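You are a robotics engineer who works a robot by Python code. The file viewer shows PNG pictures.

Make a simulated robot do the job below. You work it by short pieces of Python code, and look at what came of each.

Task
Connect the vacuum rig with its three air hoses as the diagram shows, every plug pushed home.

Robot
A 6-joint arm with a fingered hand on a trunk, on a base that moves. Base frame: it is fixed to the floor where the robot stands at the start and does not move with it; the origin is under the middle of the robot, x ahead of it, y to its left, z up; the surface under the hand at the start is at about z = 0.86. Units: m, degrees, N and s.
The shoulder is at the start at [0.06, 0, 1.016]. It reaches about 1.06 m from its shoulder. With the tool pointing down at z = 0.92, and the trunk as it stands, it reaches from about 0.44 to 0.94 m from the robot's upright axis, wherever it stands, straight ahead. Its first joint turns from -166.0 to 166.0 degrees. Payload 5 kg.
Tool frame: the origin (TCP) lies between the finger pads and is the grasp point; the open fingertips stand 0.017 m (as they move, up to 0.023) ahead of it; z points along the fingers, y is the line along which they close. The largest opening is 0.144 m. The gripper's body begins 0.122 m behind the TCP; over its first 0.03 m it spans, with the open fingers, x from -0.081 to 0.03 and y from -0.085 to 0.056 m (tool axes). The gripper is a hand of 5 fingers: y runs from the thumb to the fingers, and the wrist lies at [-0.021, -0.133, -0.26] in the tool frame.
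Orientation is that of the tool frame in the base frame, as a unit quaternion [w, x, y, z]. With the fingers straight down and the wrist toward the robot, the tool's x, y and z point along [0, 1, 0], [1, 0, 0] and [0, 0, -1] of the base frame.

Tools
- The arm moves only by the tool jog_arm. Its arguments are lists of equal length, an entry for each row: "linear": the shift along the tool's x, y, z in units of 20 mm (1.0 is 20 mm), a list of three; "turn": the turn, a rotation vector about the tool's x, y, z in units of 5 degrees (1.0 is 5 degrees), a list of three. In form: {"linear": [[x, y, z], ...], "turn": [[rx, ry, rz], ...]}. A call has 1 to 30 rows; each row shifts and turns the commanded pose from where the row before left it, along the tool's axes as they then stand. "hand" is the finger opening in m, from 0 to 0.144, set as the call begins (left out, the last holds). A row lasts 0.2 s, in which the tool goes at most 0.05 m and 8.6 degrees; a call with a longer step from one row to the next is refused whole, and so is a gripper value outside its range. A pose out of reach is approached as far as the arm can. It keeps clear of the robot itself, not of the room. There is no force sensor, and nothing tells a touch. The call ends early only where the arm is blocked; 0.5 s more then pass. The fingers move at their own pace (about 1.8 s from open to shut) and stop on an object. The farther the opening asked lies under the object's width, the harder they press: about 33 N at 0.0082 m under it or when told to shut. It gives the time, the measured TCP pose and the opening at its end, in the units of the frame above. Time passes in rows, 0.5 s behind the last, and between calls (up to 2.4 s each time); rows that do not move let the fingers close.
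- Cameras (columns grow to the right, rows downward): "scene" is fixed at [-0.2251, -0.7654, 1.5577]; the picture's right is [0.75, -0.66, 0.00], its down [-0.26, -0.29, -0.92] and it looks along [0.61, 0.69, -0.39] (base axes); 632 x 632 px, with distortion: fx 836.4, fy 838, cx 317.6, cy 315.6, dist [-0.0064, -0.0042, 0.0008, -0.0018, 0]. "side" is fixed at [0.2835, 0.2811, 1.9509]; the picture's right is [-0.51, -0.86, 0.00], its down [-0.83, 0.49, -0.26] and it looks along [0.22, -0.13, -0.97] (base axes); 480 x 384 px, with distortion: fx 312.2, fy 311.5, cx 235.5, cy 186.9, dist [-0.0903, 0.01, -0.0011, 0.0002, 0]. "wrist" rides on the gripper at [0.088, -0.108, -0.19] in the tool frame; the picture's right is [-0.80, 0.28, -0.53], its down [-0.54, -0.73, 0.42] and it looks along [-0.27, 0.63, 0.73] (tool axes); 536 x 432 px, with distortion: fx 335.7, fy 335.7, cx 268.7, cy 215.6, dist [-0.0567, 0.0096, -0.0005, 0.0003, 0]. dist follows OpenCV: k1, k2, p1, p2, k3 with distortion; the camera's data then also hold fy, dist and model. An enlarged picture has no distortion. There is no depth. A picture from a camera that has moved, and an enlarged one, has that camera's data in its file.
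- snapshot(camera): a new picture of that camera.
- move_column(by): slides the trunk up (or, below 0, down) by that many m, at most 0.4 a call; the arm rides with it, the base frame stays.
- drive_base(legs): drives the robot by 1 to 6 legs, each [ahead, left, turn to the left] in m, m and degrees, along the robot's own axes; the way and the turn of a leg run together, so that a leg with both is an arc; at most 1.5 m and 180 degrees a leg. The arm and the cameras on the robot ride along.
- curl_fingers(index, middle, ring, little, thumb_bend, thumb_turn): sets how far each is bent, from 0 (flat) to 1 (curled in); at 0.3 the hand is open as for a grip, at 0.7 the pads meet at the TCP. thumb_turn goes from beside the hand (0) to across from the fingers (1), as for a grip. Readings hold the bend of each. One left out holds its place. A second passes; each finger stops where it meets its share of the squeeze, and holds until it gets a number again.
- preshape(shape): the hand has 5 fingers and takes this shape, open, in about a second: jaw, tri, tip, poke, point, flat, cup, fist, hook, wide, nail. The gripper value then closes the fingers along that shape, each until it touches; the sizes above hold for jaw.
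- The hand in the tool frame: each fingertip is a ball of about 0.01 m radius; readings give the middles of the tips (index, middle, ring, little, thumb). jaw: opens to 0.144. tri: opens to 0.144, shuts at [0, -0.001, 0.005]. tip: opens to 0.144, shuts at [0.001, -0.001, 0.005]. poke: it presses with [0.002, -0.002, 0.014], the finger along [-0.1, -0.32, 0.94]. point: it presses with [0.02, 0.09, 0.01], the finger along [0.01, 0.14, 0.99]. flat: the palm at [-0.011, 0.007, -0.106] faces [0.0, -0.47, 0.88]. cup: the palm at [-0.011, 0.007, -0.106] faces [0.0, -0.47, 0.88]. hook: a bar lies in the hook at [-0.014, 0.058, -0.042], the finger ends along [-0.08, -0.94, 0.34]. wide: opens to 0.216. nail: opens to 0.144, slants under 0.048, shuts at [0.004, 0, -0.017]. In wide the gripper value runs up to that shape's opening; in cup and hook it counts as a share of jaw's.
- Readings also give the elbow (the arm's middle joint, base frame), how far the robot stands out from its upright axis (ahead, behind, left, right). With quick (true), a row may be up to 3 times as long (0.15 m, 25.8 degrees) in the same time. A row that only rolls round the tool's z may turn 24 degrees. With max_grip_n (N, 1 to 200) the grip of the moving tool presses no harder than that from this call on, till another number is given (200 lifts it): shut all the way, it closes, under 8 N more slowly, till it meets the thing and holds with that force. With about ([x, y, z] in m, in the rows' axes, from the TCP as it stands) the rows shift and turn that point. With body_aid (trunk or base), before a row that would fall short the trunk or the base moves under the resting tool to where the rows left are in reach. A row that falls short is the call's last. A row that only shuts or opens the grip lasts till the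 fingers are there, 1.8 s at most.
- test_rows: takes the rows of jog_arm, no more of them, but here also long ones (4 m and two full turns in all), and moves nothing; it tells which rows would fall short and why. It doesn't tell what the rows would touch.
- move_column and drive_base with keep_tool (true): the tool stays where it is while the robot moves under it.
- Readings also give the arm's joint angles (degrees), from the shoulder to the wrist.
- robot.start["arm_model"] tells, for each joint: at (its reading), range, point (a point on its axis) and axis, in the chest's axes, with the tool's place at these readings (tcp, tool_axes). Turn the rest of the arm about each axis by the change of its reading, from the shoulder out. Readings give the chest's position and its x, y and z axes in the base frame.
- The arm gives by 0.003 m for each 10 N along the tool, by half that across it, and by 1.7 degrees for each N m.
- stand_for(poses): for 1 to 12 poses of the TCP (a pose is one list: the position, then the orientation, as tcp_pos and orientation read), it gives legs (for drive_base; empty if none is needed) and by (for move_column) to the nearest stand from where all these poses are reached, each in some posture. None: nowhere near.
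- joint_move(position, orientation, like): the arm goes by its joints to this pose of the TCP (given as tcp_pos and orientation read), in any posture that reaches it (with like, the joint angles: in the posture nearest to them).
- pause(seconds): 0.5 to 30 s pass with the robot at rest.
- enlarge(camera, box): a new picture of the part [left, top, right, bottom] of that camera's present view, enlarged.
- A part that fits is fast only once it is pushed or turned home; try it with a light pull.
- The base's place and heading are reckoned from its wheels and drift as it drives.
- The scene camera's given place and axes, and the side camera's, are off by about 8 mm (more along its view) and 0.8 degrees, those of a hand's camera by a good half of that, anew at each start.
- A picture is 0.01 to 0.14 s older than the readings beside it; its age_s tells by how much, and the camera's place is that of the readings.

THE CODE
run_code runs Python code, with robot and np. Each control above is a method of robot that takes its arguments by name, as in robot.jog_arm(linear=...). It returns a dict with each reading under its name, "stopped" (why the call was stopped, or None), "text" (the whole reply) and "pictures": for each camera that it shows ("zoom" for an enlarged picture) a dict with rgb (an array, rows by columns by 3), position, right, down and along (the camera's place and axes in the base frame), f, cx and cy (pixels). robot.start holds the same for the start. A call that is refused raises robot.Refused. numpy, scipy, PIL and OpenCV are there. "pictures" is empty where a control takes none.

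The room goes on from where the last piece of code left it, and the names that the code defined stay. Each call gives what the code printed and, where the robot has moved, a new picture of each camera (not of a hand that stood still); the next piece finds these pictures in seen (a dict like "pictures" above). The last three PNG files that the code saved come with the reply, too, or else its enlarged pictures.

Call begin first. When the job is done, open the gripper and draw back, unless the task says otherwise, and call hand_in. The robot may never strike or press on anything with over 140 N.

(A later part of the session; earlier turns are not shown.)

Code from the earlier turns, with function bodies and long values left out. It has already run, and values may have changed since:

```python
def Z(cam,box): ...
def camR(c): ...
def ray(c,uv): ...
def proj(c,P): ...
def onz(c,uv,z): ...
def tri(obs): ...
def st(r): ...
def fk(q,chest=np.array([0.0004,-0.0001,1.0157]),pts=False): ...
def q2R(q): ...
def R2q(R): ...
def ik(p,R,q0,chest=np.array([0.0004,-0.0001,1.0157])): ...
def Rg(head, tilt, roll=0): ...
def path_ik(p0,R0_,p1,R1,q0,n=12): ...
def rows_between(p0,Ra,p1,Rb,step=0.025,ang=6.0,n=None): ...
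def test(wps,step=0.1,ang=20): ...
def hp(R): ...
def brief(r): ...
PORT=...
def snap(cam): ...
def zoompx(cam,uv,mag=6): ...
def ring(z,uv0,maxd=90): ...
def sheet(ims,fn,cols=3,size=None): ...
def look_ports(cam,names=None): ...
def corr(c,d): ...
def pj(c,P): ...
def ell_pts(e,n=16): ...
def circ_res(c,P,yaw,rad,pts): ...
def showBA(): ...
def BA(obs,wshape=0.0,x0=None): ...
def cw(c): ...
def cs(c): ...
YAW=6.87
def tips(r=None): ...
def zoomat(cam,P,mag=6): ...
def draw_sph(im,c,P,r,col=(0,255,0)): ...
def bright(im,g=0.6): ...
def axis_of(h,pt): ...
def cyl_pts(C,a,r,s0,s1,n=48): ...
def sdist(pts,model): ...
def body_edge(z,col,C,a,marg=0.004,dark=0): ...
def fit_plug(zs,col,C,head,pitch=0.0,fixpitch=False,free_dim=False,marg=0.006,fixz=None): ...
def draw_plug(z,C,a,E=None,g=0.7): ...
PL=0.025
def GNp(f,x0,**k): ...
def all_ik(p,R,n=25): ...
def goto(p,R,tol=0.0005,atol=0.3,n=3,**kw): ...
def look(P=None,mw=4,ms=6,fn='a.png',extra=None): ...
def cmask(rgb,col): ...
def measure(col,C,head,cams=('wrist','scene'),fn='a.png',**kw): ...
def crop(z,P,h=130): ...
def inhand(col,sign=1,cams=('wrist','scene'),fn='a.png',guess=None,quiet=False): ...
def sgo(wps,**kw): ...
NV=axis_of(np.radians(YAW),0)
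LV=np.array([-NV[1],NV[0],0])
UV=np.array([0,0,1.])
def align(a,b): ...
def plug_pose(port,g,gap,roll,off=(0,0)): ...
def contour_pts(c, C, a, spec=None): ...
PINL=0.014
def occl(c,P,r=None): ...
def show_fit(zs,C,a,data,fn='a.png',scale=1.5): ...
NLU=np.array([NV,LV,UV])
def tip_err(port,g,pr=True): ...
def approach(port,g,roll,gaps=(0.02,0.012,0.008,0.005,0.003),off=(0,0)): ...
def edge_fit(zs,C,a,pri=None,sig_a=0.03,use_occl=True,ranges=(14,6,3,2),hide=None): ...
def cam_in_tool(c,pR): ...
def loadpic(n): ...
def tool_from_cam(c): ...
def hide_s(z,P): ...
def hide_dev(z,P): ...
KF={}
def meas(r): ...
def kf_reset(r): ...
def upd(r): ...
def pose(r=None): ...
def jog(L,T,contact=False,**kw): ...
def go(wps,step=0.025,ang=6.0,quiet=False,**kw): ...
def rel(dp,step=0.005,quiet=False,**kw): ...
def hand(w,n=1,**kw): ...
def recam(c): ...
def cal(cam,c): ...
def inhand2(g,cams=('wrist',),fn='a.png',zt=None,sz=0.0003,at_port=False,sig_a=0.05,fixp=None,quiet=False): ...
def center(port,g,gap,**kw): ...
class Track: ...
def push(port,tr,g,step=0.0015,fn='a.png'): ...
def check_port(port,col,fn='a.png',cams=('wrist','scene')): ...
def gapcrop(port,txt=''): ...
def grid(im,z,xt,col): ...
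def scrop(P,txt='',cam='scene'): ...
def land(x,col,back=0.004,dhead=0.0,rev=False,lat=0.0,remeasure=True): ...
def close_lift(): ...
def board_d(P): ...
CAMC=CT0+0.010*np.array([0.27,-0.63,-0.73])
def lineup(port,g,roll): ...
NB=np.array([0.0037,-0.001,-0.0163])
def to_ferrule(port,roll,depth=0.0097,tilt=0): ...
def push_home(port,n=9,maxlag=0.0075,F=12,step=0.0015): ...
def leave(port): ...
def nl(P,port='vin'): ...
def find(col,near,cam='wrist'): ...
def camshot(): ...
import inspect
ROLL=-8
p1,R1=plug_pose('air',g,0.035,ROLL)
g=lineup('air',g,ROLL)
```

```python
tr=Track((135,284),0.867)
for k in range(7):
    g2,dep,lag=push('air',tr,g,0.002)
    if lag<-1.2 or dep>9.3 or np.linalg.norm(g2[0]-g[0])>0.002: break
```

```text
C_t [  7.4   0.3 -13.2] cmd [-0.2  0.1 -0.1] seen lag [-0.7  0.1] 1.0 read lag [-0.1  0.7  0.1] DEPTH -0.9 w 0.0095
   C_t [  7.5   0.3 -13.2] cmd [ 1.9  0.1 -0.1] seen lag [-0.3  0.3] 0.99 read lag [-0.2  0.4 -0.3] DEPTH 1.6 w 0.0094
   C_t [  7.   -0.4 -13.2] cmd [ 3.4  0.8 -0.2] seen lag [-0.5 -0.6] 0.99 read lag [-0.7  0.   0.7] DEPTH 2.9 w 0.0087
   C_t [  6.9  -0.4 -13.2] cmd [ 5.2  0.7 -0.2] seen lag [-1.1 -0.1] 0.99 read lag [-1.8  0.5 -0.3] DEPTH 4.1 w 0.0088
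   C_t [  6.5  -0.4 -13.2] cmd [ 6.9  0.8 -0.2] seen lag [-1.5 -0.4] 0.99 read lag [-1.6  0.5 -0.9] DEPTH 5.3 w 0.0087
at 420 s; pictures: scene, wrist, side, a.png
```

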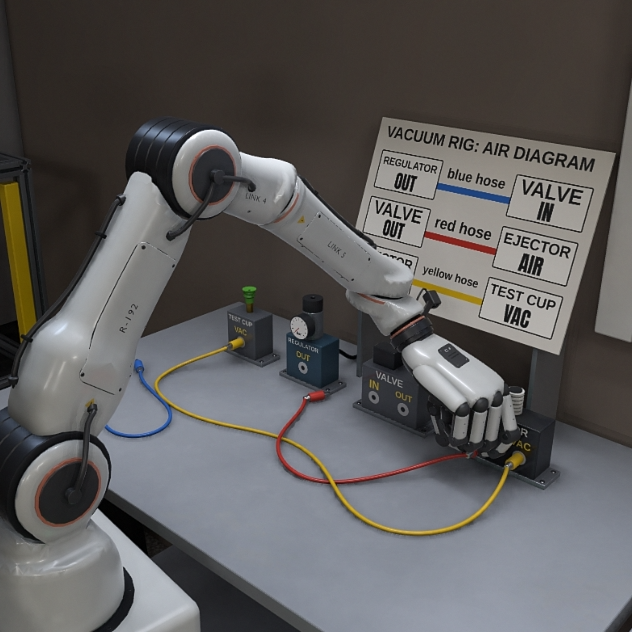

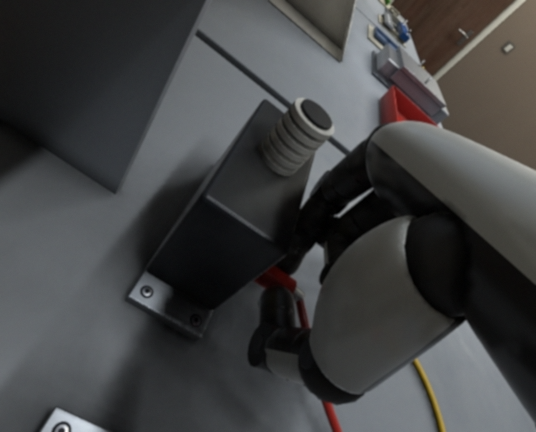

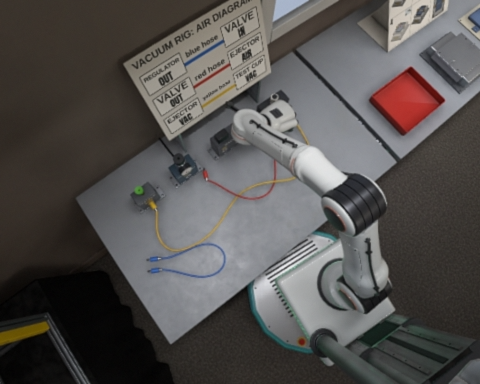

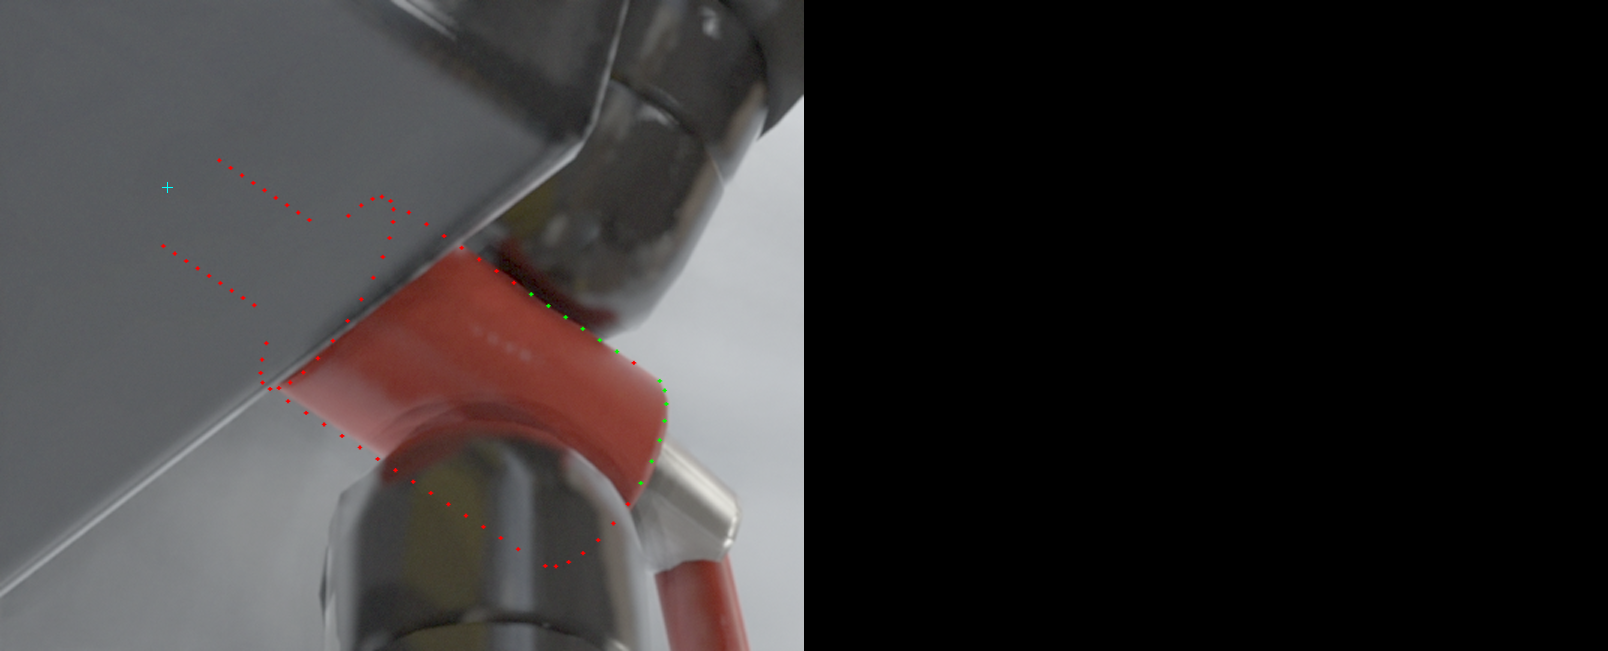

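```python
P=PORT['air']+np.array([0,0,0.04])
zs=[zoomat('scene',P,6),zoomat('side',P,6),zoomat('wrist',P+0.03*UV,2.5)]
sheet([bright(z['rgb'],0.6) for z in zs],'a.png',3)
print((NLU@(tips()-PORT['air']).T*1000).round(0).T)
```

```text
[[-21. -13.   5.]
 [-40.  12.  69.]
 [-63.  15.  78.]
 [-79.  18.  84.]
 [-25.  18.   1.]]
at 420 s; pictures: a.png
```

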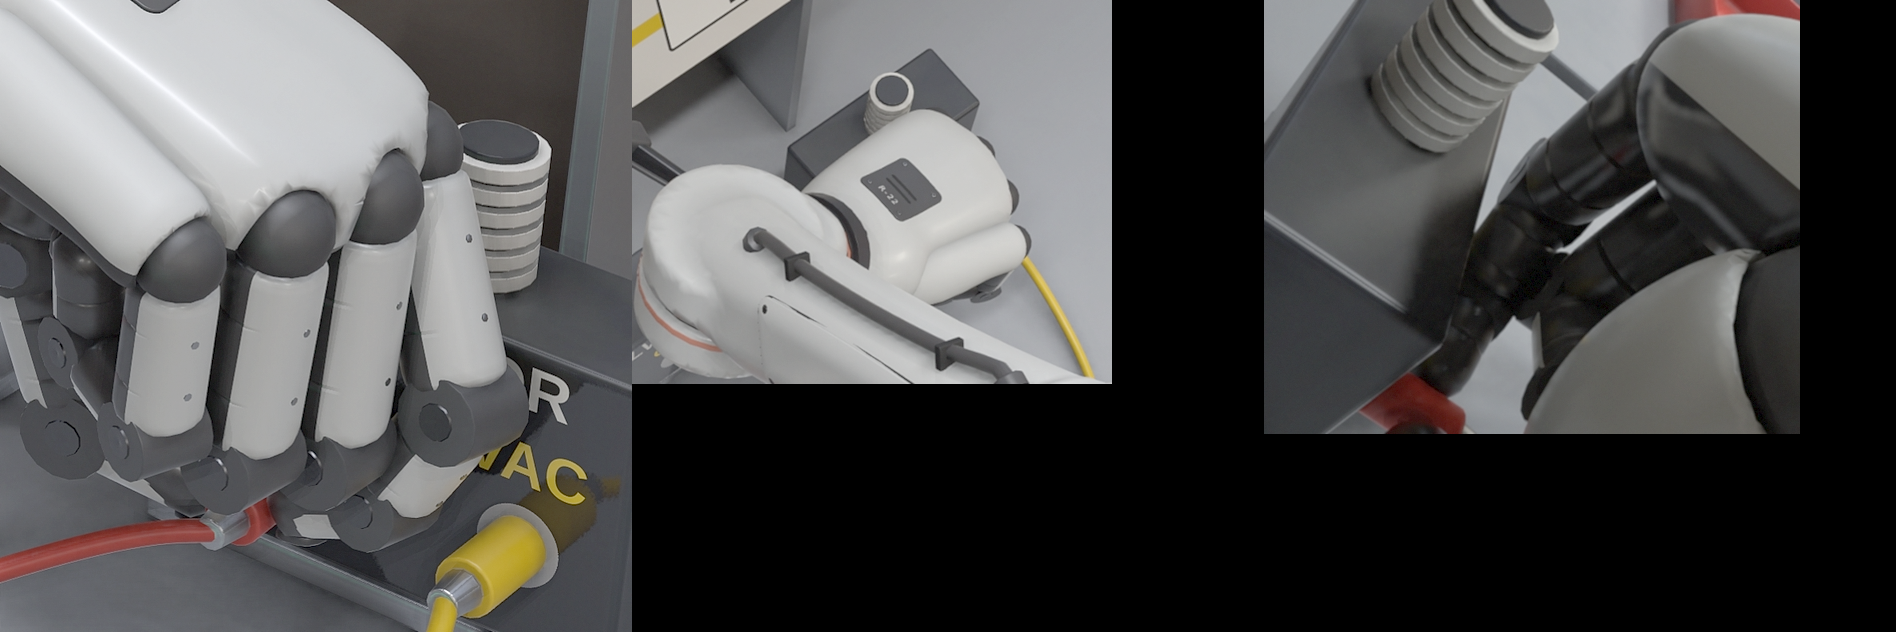

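```python
rel(0.0009*LV,contact=True,quiet=True)
g2,dep,lag=push('air',tr,g,0.0005)
for k in range(3):
    g2,dep,lag=push('air',tr,g,0.0015)
    if lag<-2.0 or dep>9.3 or np.linalg.norm(g2[0]-g[0])>0.003: break
```

```text
C_t [  6.6  -0.6 -13.2] cmd [ 7.4  1.8 -0.2] seen lag [-0.8 -0.5] 0.96 read lag [-0.8  0.3  0.7] DEPTH 6.7 w 0.0087
   C_t [  6.3  -0.2 -13.2] cmd [ 8.7  1.5 -0.2] seen lag [-1.3 -0.1] 0.96 read lag [-1.2  0.7 -0.2] DEPTH 7.4 w 0.0093
   C_t [  6.4  -0.2 -13.2] cmd [10.3  1.5 -0.2] seen lag [-2.1 -0.8] 0.94 read lag [-1.7 -0.6  0.3] DEPTH 8.2 w 0.0094
at 421 s; pictures: scene, wrist, side, a.png
```

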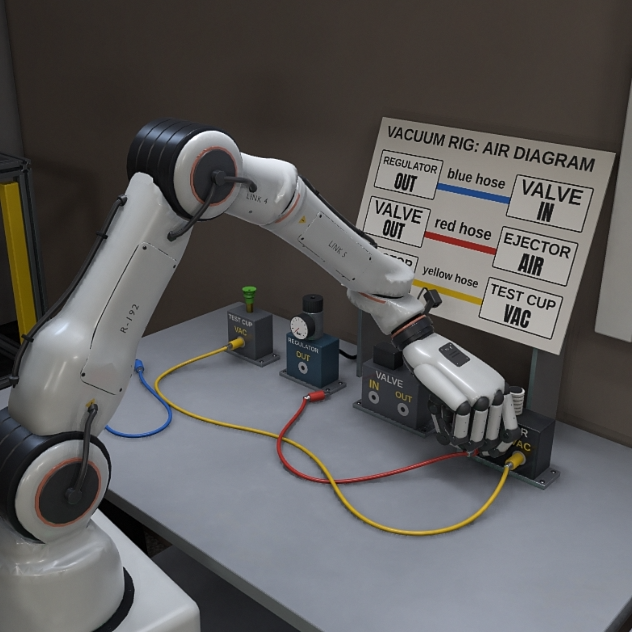

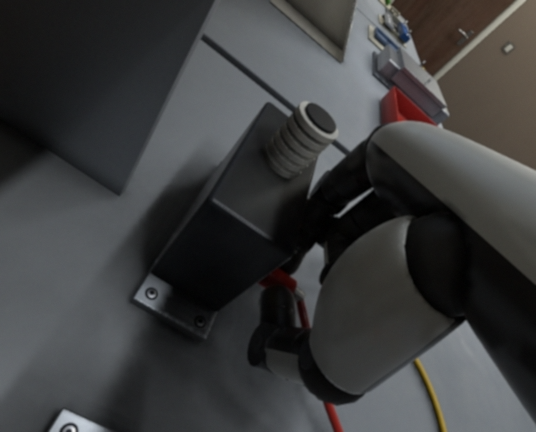

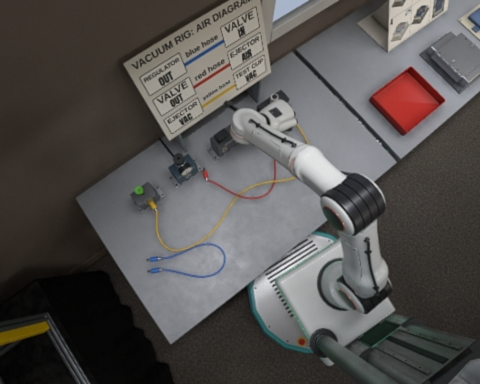

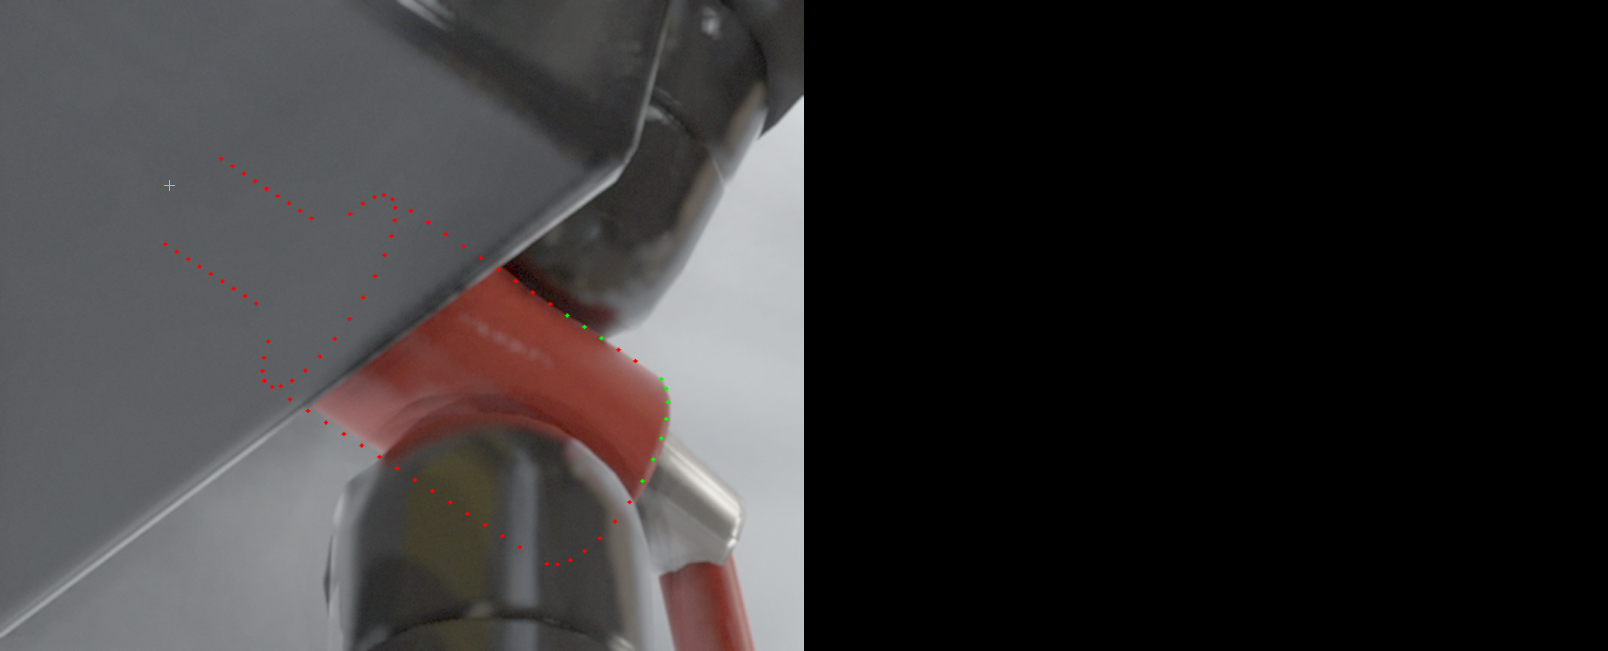

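```python
to_ferrule('air',ROLL,depth=0.0087)
zs=look(PORT['air']-0.025*NV,5,6)
```

```text
t 423.8 w 0.0263 tips_t [0.0031, 0.0244, -0.0158] [0.0029, -0.0243, -0.0185] lag [-0.9  0.6  0. ]
[[-39.7959 -39.9653]
 [-25.2517  23.3532]
 [  3.0381  -1.0306]]
at 426 s; pictures: scene, wrist, side, a.png
```

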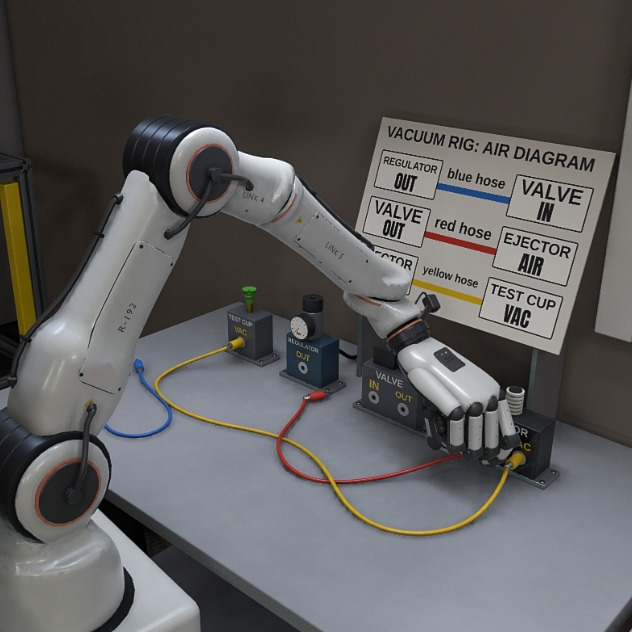

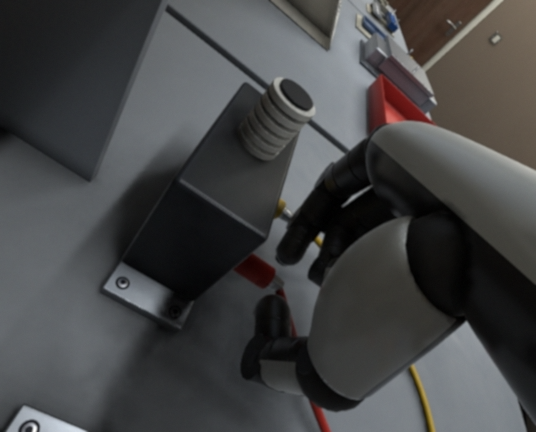

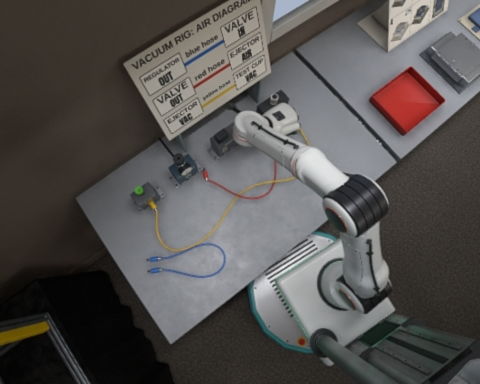

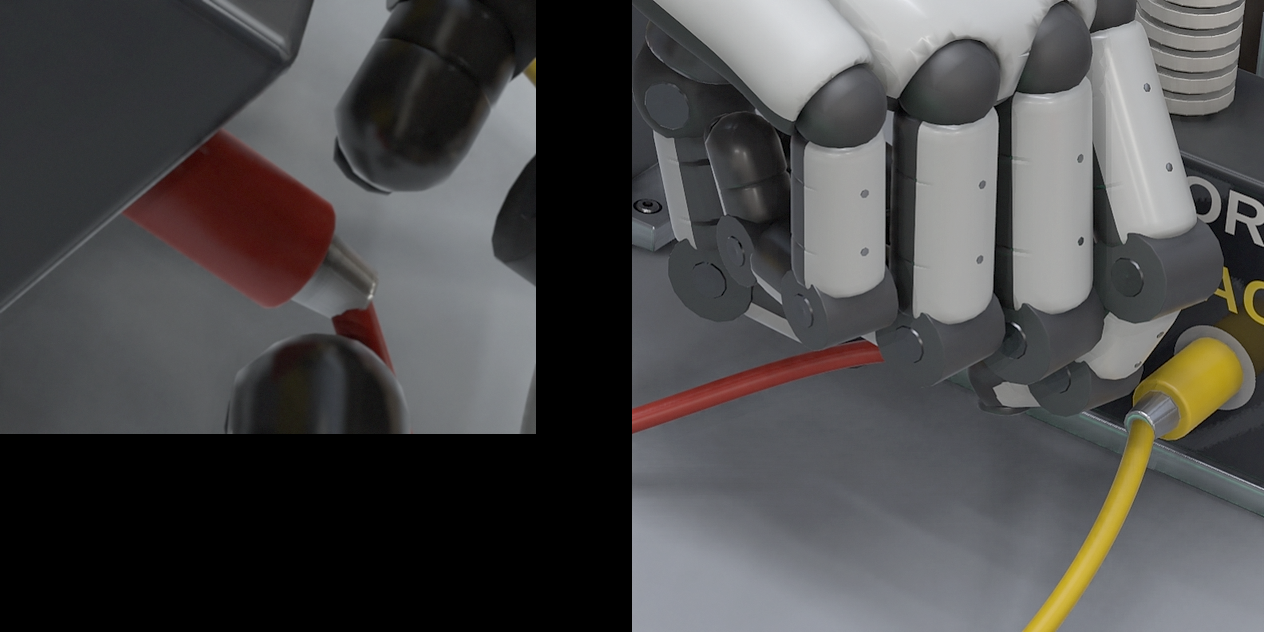

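```python
hand(0.0,n=4,max_grip_n=8)
push_home('air',n=7)
```

```text
t 428.9 w 0.0022 tips_t [0.0054, 0.0089, -0.0147] [0.0036, -0.0156, -0.0173] lag [ 0.2 -0.3  0.2]
t 429.8 w 0.0017 tips_t [0.0054, 0.0089, -0.0147] [0.0028, -0.0144, -0.0176] lag [ 0.2 -0.2  0.2]
0 lag [-1.1 -0.2 -0.3] pinch n -38.7 w 0.0017 [0.0054, 0.0089, -0.0147] [0.0028, -0.0144, -0.0176]
1 lag [-2.2 -0.4 -0.1] pinch n -38.4 w 0.0007 [0.0054, 0.0089, -0.0147] [0.0028, -0.0144, -0.0176]
2 lag [-3.4 -0.4  0.4] pinch n -38.1 w 0.0006 [0.0054, 0.0089, -0.0147] [0.0015, -0.0149, -0.018]
3 lag [-4.5 -0.3  0.1] pinch n -37.7 w 0.0004 [0.0054, 0.0089, -0.0147] [0.0015, -0.0149, -0.018]
4 lag [-4.8 -1.1  0.3] pinch n -36.5 w 0.0002 [0.0054, 0.0089, -0.0147] [0.0015, -0.0149, -0.018]
5 lag [-6.2 -0.9 -0.4] pinch n -36.4 w 0.0002 [0.0054, 0.0089, -0.0147] [0.0012, -0.0137, -0.0179]
6 lag [-7.7 -1.  -0.4] pinch n -36.3 w 0.0002 [0.0054, 0.0089, -0.0147] [0.0012, -0.0137, -0.0179]
at 433 s; pictures: scene, wrist, side, a.png
```

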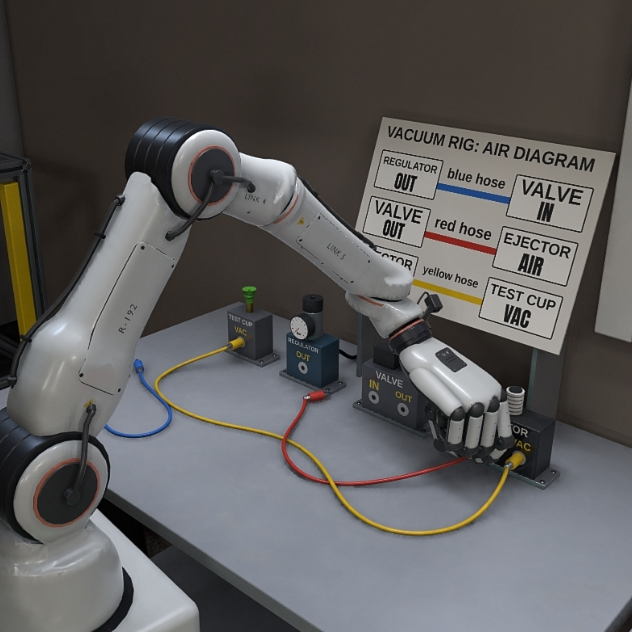

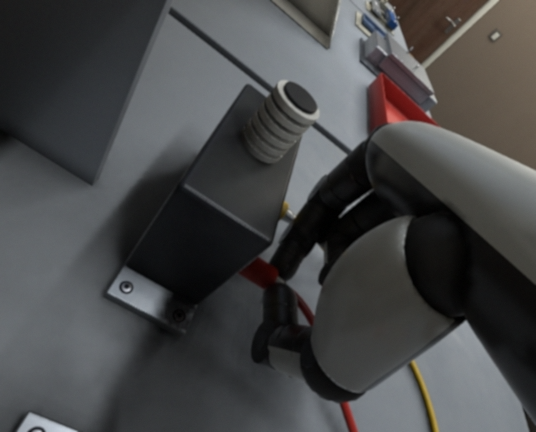

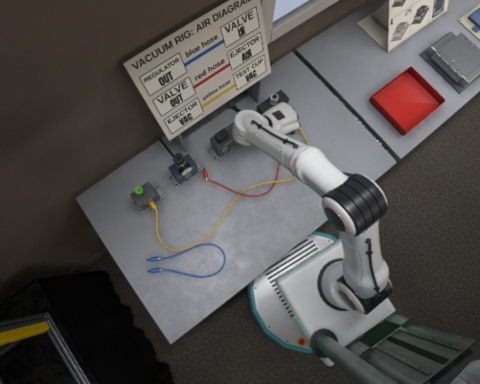

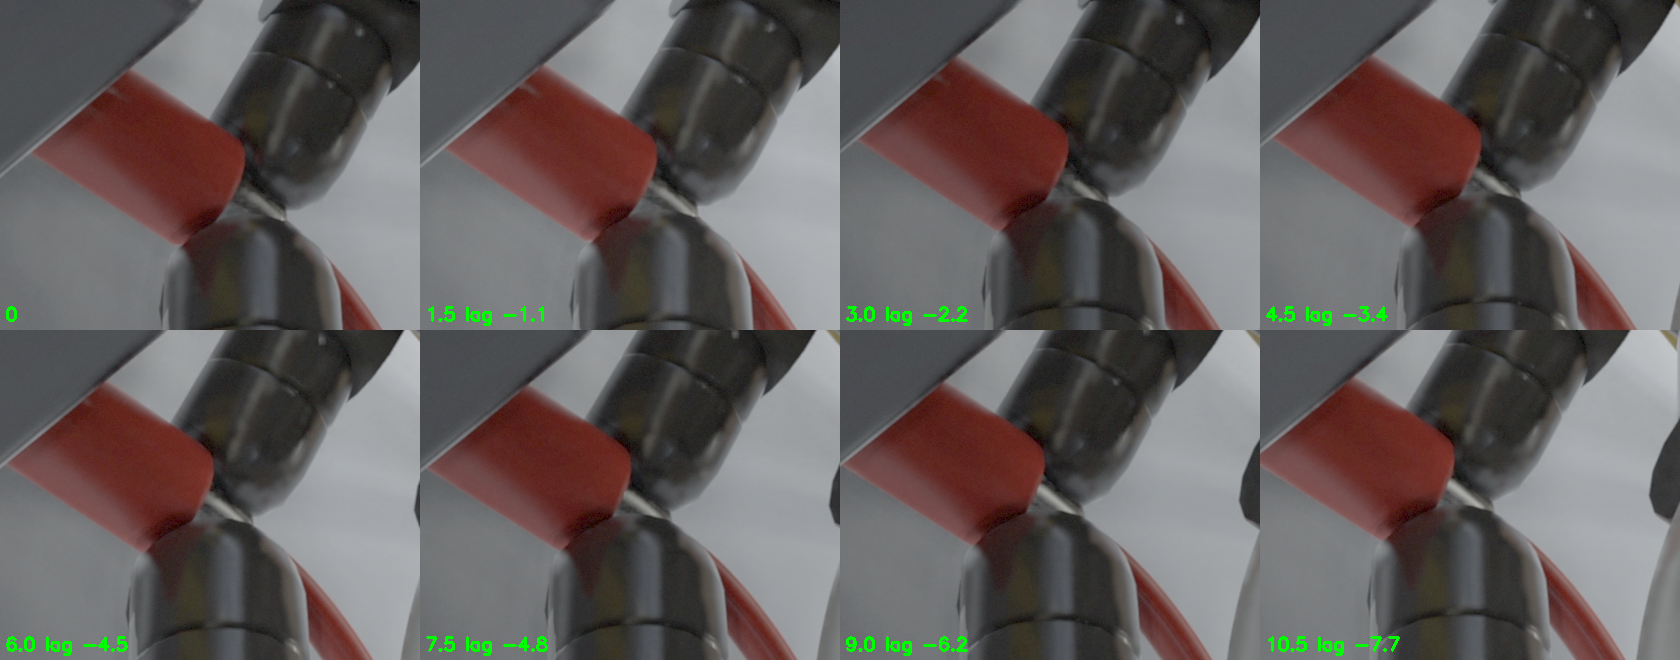

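```python
print('NB',NB)
leave('air')
sgo((PORT['air']-0.14*NV+0.06*UV,Rg(YAW,30)),step=0.015)
zs=check_port('air','red')
```

```text
NB [ 0.0037 -0.001  -0.0163]
t 435.2 w 0.0326 tips_t [0.0034, 0.0272, -0.0161] [0.003, -0.0271, -0.0173] lag [-0.3  0.1 -0.2]
t 440.1 p [ 0.5489 -0.1262  0.9554] h/t/r [ 7.04 30.33 -0.  ] w 0.0327 J [2, -7, 0, 140, -82, 39, 139] chestz 1.0641 
   lag mm [-1.4 -0.2 -1.2]
Traceback (most recent call last):
  File "code73", line 11, in check_port
    x,sd,E=fit_plug(zs,col,C,YAW,marg=0.005)
           ~~~~~~~~^^^^^^^^^^^^^^^^^^^^^^^^^
  File "code17", line 31, in fit_plug
    E=[body_edge(z,col,x[:3],axis_of(x[3],x[4]),mg) for z in zs]
       ~~~~~~~~~^^^^^^^^^^^^^^^^^^^^^^^^^^^^^^^^^^^
  File "code17", line 17, in body_edge
    m=cmask(z['rgb'],col).astype(np.uint8)
      ~~~~~^^^^^^^^^^^^^^
  File "code20", line 7, in cmask
    return v>t
           ^
UnboundLocalError: cannot access local variable 'v' where it is not associated with a value
at 440 s; pictures: scene, wrist, side, 1322_zoom.png, 1324_zoom.png
```

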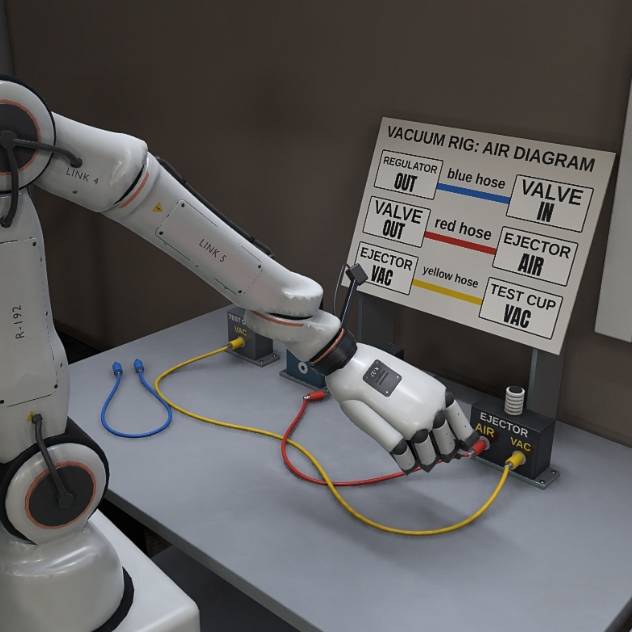

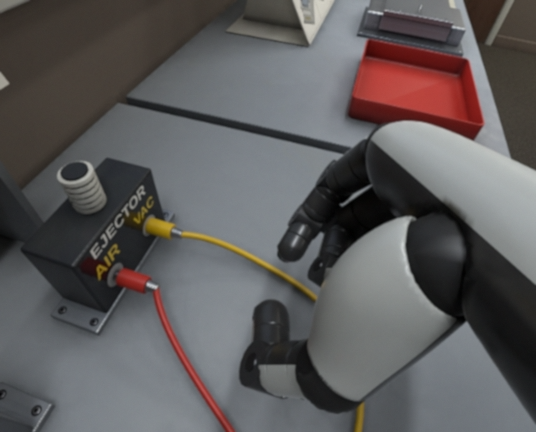

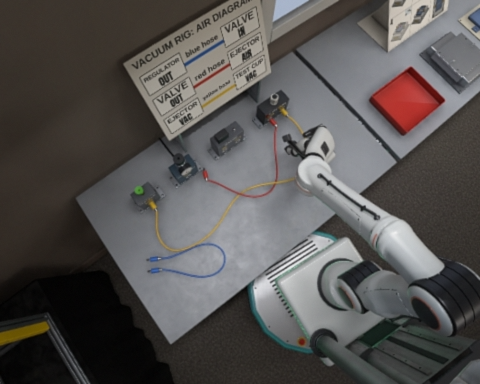

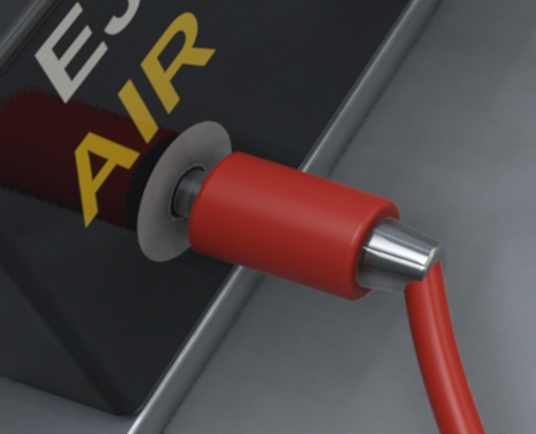

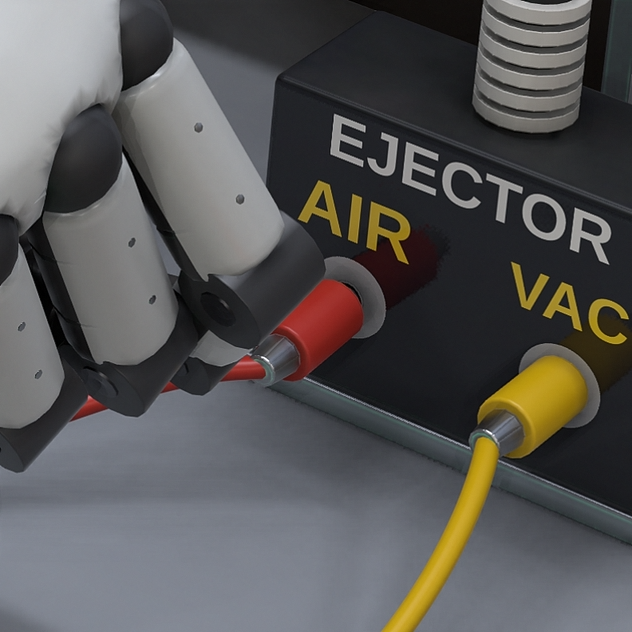

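```python
zs=check_port('vac','y',fn='b.png')
zs=check_port('air','r')
```

```text
vac front face n,l,u mm [ 0.  0. -0.] [ 7.1 -0.2] [168, 117]
air front face n,l,u mm [-5.3 -0.5 -0.7] [7.3 1.9] [187, 101]
at 440 s; pictures: b.png, a.png
```

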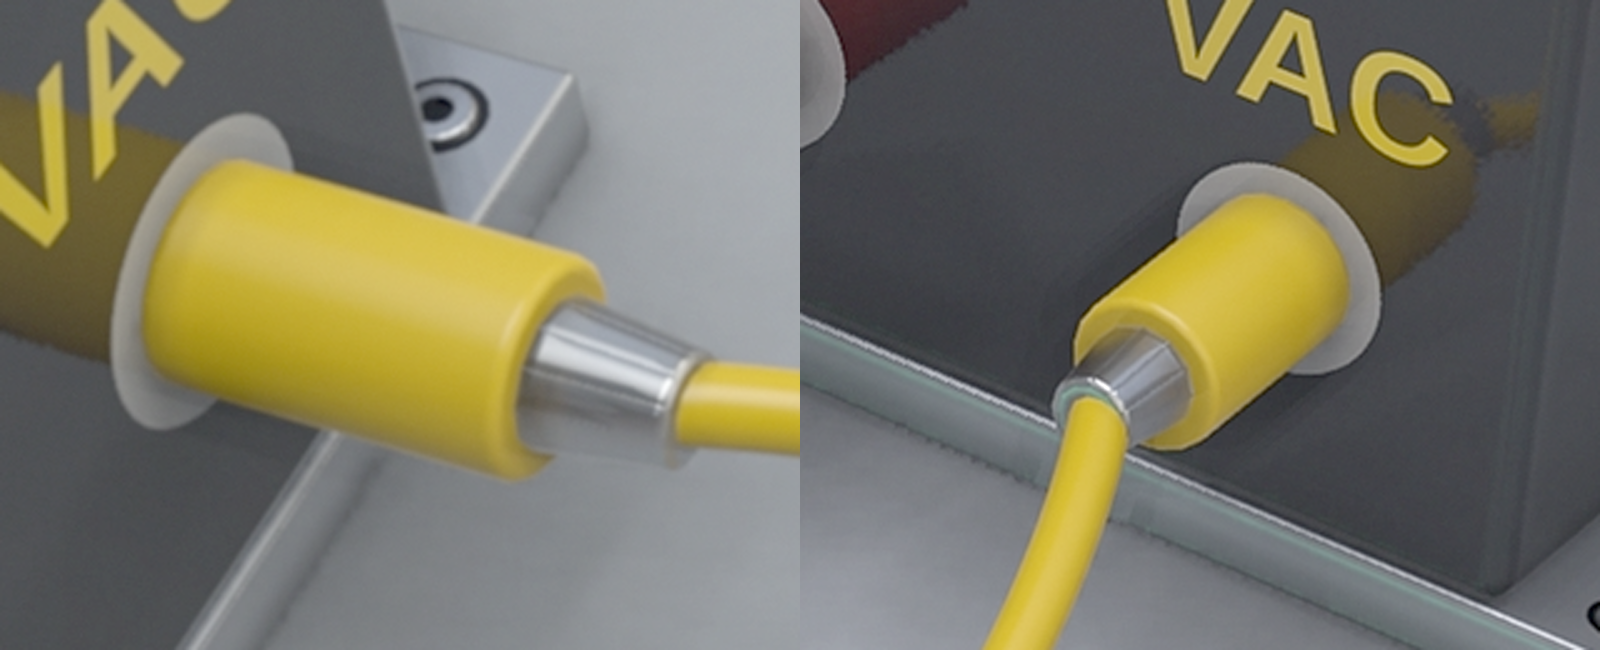

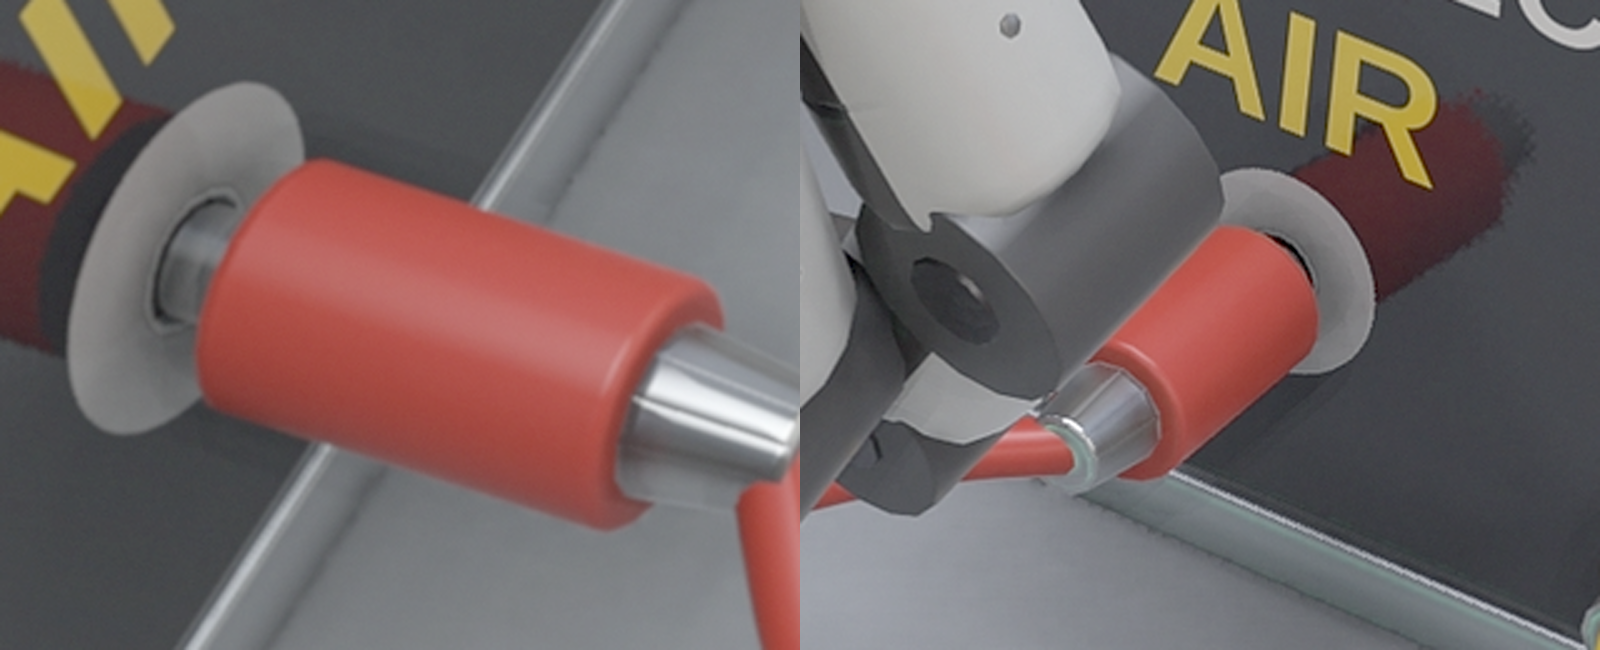

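```python
def ferrule_pose(port,roll,depth,b=0.009,dyaw=0,off=(0,0)):
    R=Rg(YAW+dyaw,0,roll);S=PORT[port]-NV*(PINL-depth+PL)+off[0]*LV+off[1]*UV
    return S-b*NV-R@NB,R
for dy in (0,-6,-10):
    p,R=ferrule_pose('air',-8,0.014,0.006,dy);print(dy,board_d(p+R@CAMC))
p,R=ferrule_pose('air',-8,0.0087,0.010,-6,(0,-0.0005))
hand(0.026,n=1,max_grip_n=5)
sgo([(p-0.03*NV+0.04*UV,R),(p+0.03*UV,R)],step=0.012)
go([(p+0.015*UV,R)],step=0.006,quiet=True);go([(p+0.006*UV,R)],step=0.005,quiet=True);go((p,R),step=0.004)
hand(0.0,n=4,max_grip_n=8)
print((NLU@(tips()+KF['lag']-PORT['air']).T*1000).round(1).T[[0,4]])
zs=look(PORT['air']-0.03*NV,5,6)
```

```text
0 0.04100573098813113
-6 0.027974815058272824
-10 0.01985086705911189
t 441.1 w 0.0259 tips_t [0.003, 0.022, -0.0163] [0.0021, -0.0239, -0.0183] lag [ 0.3 -0.3 -0. ]
t 443.5 p [ 0.6455 -0.118   0.9097] h/t/r [ 0.66 -0.32 -8.18] w 0.0261 J [-5, 29, 0, 96, -73, 82, 95] chestz 1.063 
   lag mm [ 0.4 -0.6 -0. ]
t 446.1 p [ 0.645  -0.1173  0.8799] h/t/r [ 0.83  0.   -7.97] w 0.0261 J [-5, 31, 0, 97, -72, 78, 100] chestz 1.063 
   lag mm [-0.7  0.6  0.8]
t 448.6 w 0.0019 tips_t [0.0045, 0.0089, -0.0146] [0.0026, -0.016, -0.0179] lag [-0.2  0.3  0.6]
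[[-40.9  -9.6   0. ]
 [-40.1  15.6  -0.2]]
at 449 s; pictures: scene, wrist, side, a.png
```

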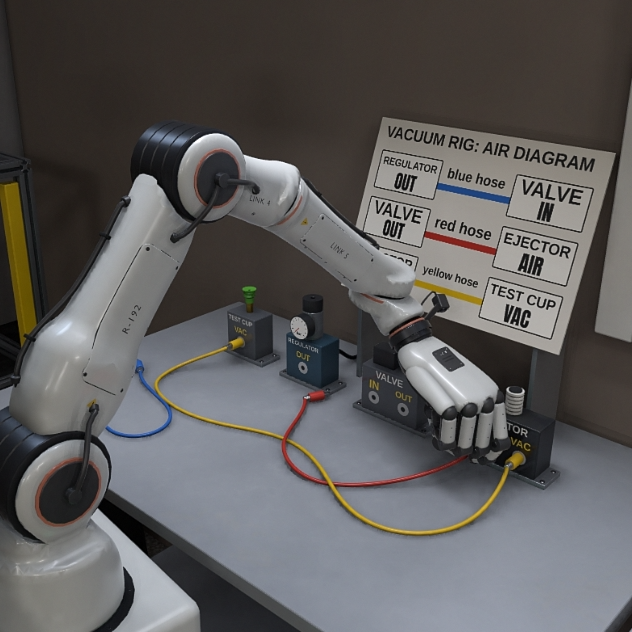

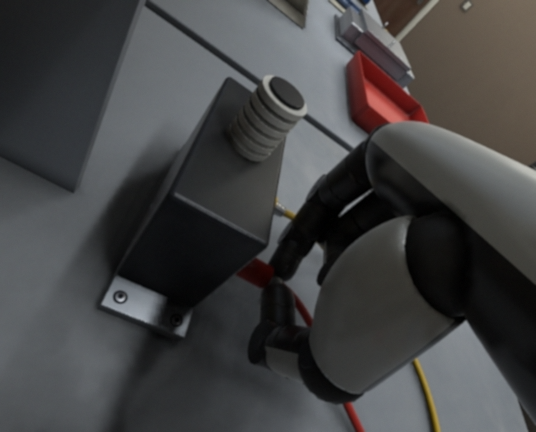

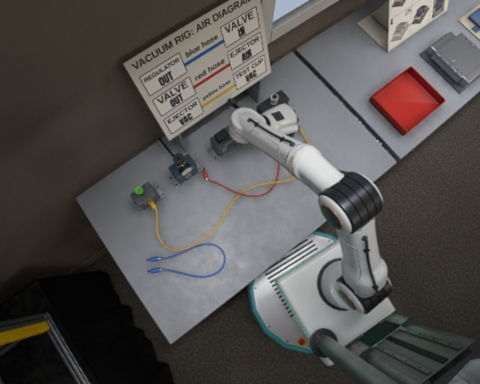

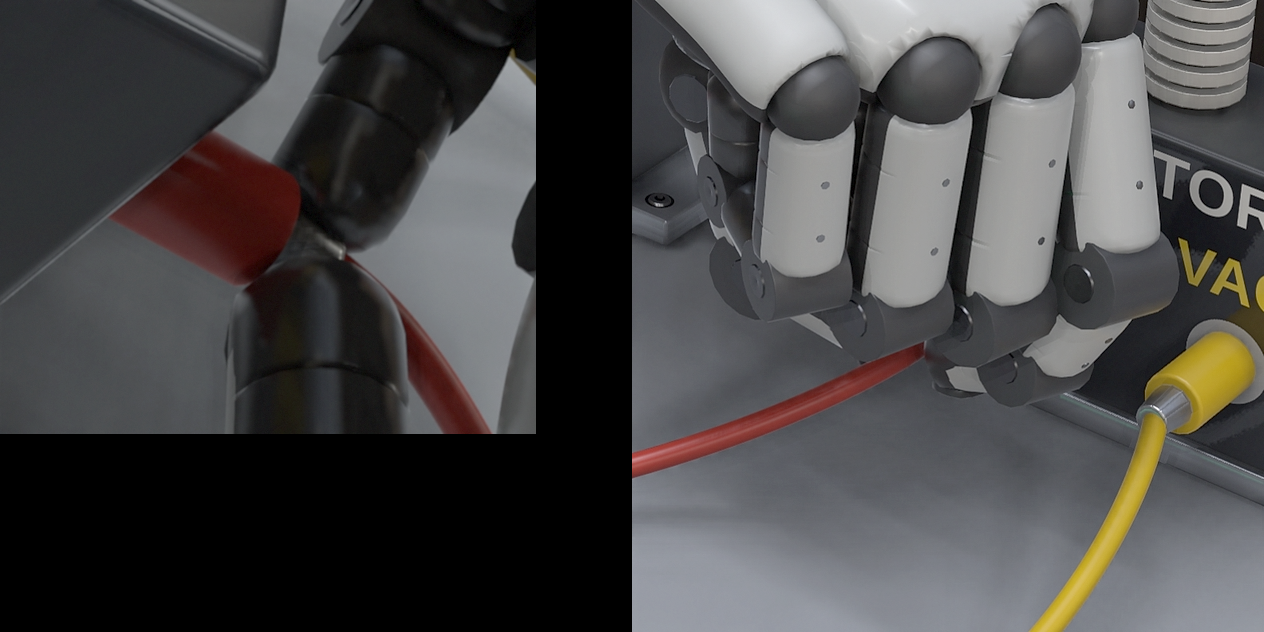

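```python
def tp(port): return (NLU@(tips()+KF['lag']-PORT[port]).T*1000).round(1).T[[0,4]].tolist()
rel(-0.001*LV,contact=True,quiet=True);rel(-0.001*LV,contact=True,quiet=True);print(tp('air'),(NLU@KF['lag']*1000).round(1))
push_home('air',n=6,maxlag=0.0055);print(tp('air'))
```

```text
[[-40.3, -11.1, -0.4], [-39.6, 14.1, -0.5]] [0.4 0.8 0.2]
t 450.1 w 0.0017 tips_t [0.0045, 0.0089, -0.0146] [0.0032, -0.015, -0.0178] lag [0.6 0.5 0.3]
0 lag [-0.6 -0.8 -0.1] pinch n -39.5 w 0.0017 [0.0045, 0.0089, -0.0146] [0.0016, -0.0151, -0.0178]
1 lag [-1.3  0.9  0.7] pinch n -38.8 w 0.0017 [0.0045, 0.0089, -0.0146] [0.0016, -0.0151, -0.0178]
2 lag [-2.3  0.9  0.4] pinch n -38.3 w 0.0017 [0.0045, 0.0089, -0.0146] [0.0014, -0.0147, -0.0176]
3 lag [-3.6  0.  -1.2] pinch n -38.1 w 0.0016 [0.0045, 0.0089, -0.0146] [0.0014, -0.0147, -0.0176]
4 lag [-4.  -0.7 -1. ] pinch n -37.0 w 0.0016 [0.0045, 0.0089, -0.0146] [0.0004, -0.0151, -0.018]
5 lag [-4.2 -0.1 -0.9] pinch n -35.7 w 0.0016 [0.0045, 0.0089, -0.0146] [0.0004, -0.0151, -0.018]
[[-36.0, -12.0, -1.5], [-37.5, 12.6, -1.5]]
at 453 s; pictures: scene, wrist, side, a.png
```

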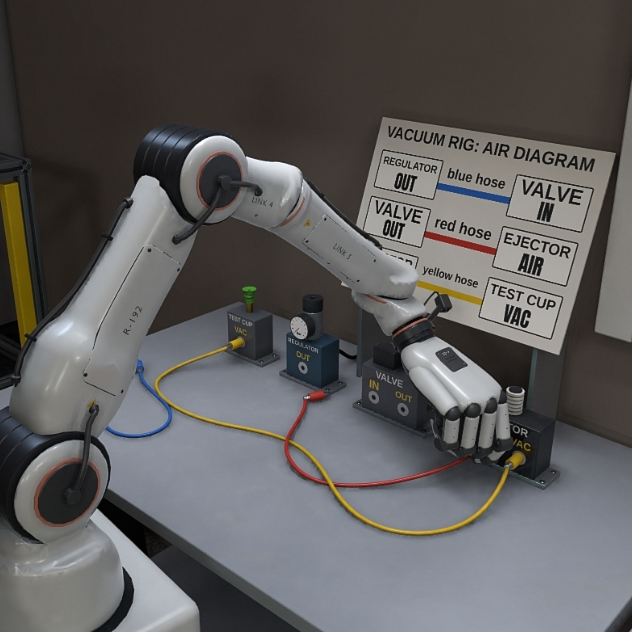

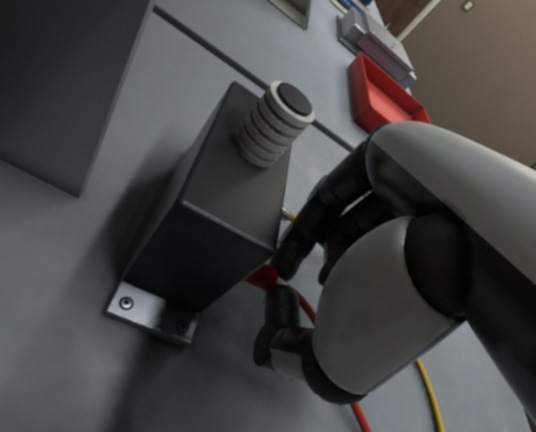

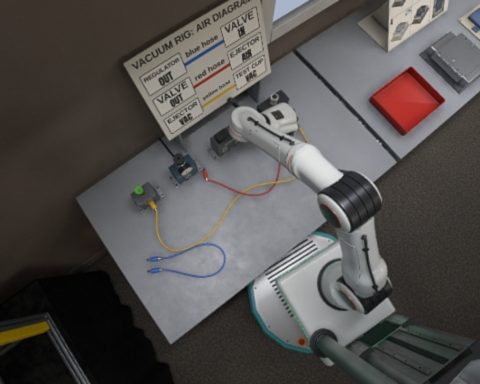

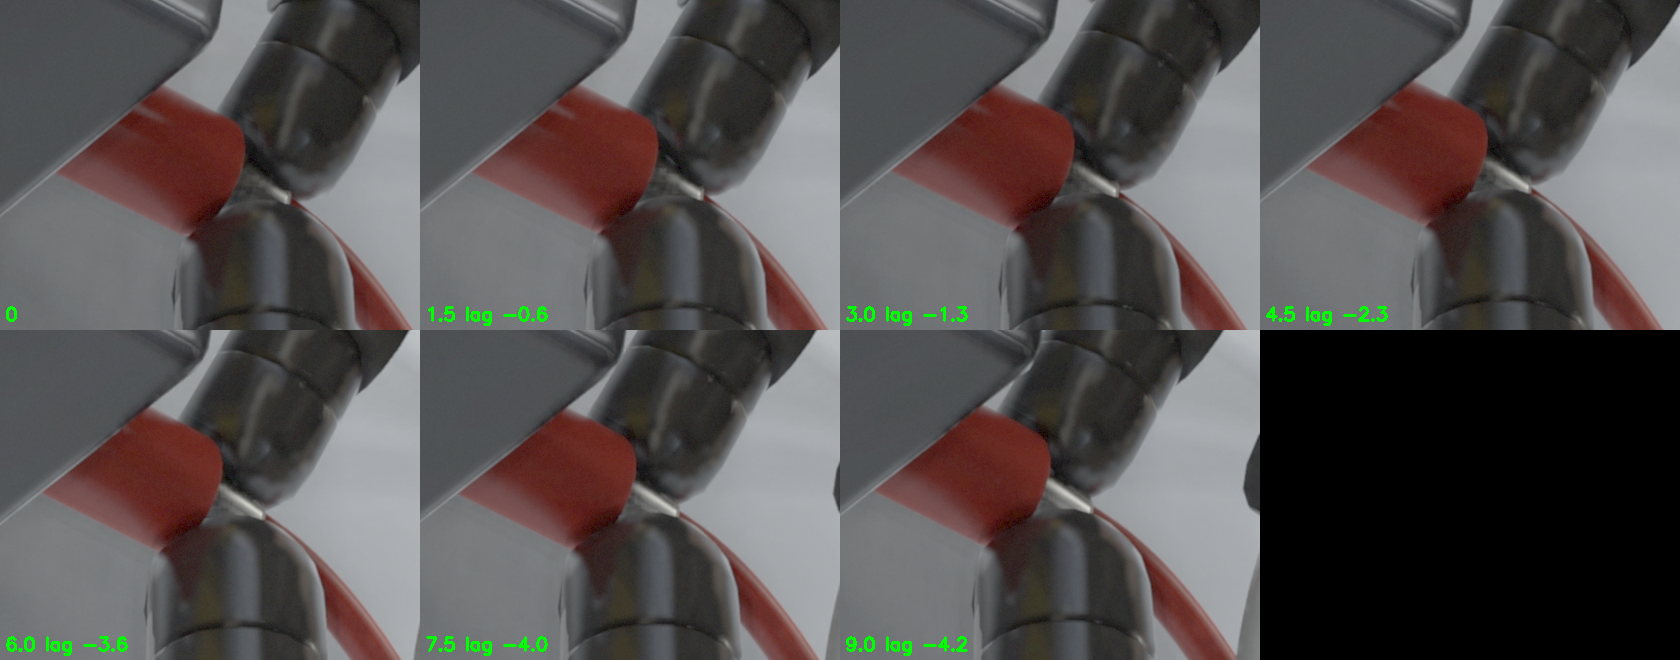

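```python
rel(0.0008*UV,contact=True,quiet=True);print(tp('air'),(NLU@KF['lag']*1000).round(1))
push_home('air',n=3,maxlag=0.0065);print(tp('air'))
```

```text
[[-36.4, -10.5, -1.2], [-37.9, 14.1, -1.2]] [-4.6  1.4 -1.4]
t 454.0 w 0.0016 tips_t [0.0045, 0.0089, -0.0146] [0.0004, -0.0151, -0.018] lag [-4.7  0.9 -1.4]
0 lag [-5.9 -0.3 -1.3] pinch n -35.9 w 0.0016 [0.0045, 0.0089, -0.0146] [0.0004, -0.0151, -0.018]
1 lag [-5.8  0.9 -1.5] pinch n -34.3 w 0.0013 [0.0045, 0.0089, -0.0146] [-0.0009, -0.0149, -0.0173]
2 lag [-7.1  0.8 -2. ] pinch n -34.1 w 0.0015 [0.0045, 0.0089, -0.0146] [-0.0009, -0.0149, -0.0173]
[[-34.3, -11.1, -1.8], [-37.2, 13.3, -2.4]]
at 455 s; pictures: scene, wrist, side, a.png
```

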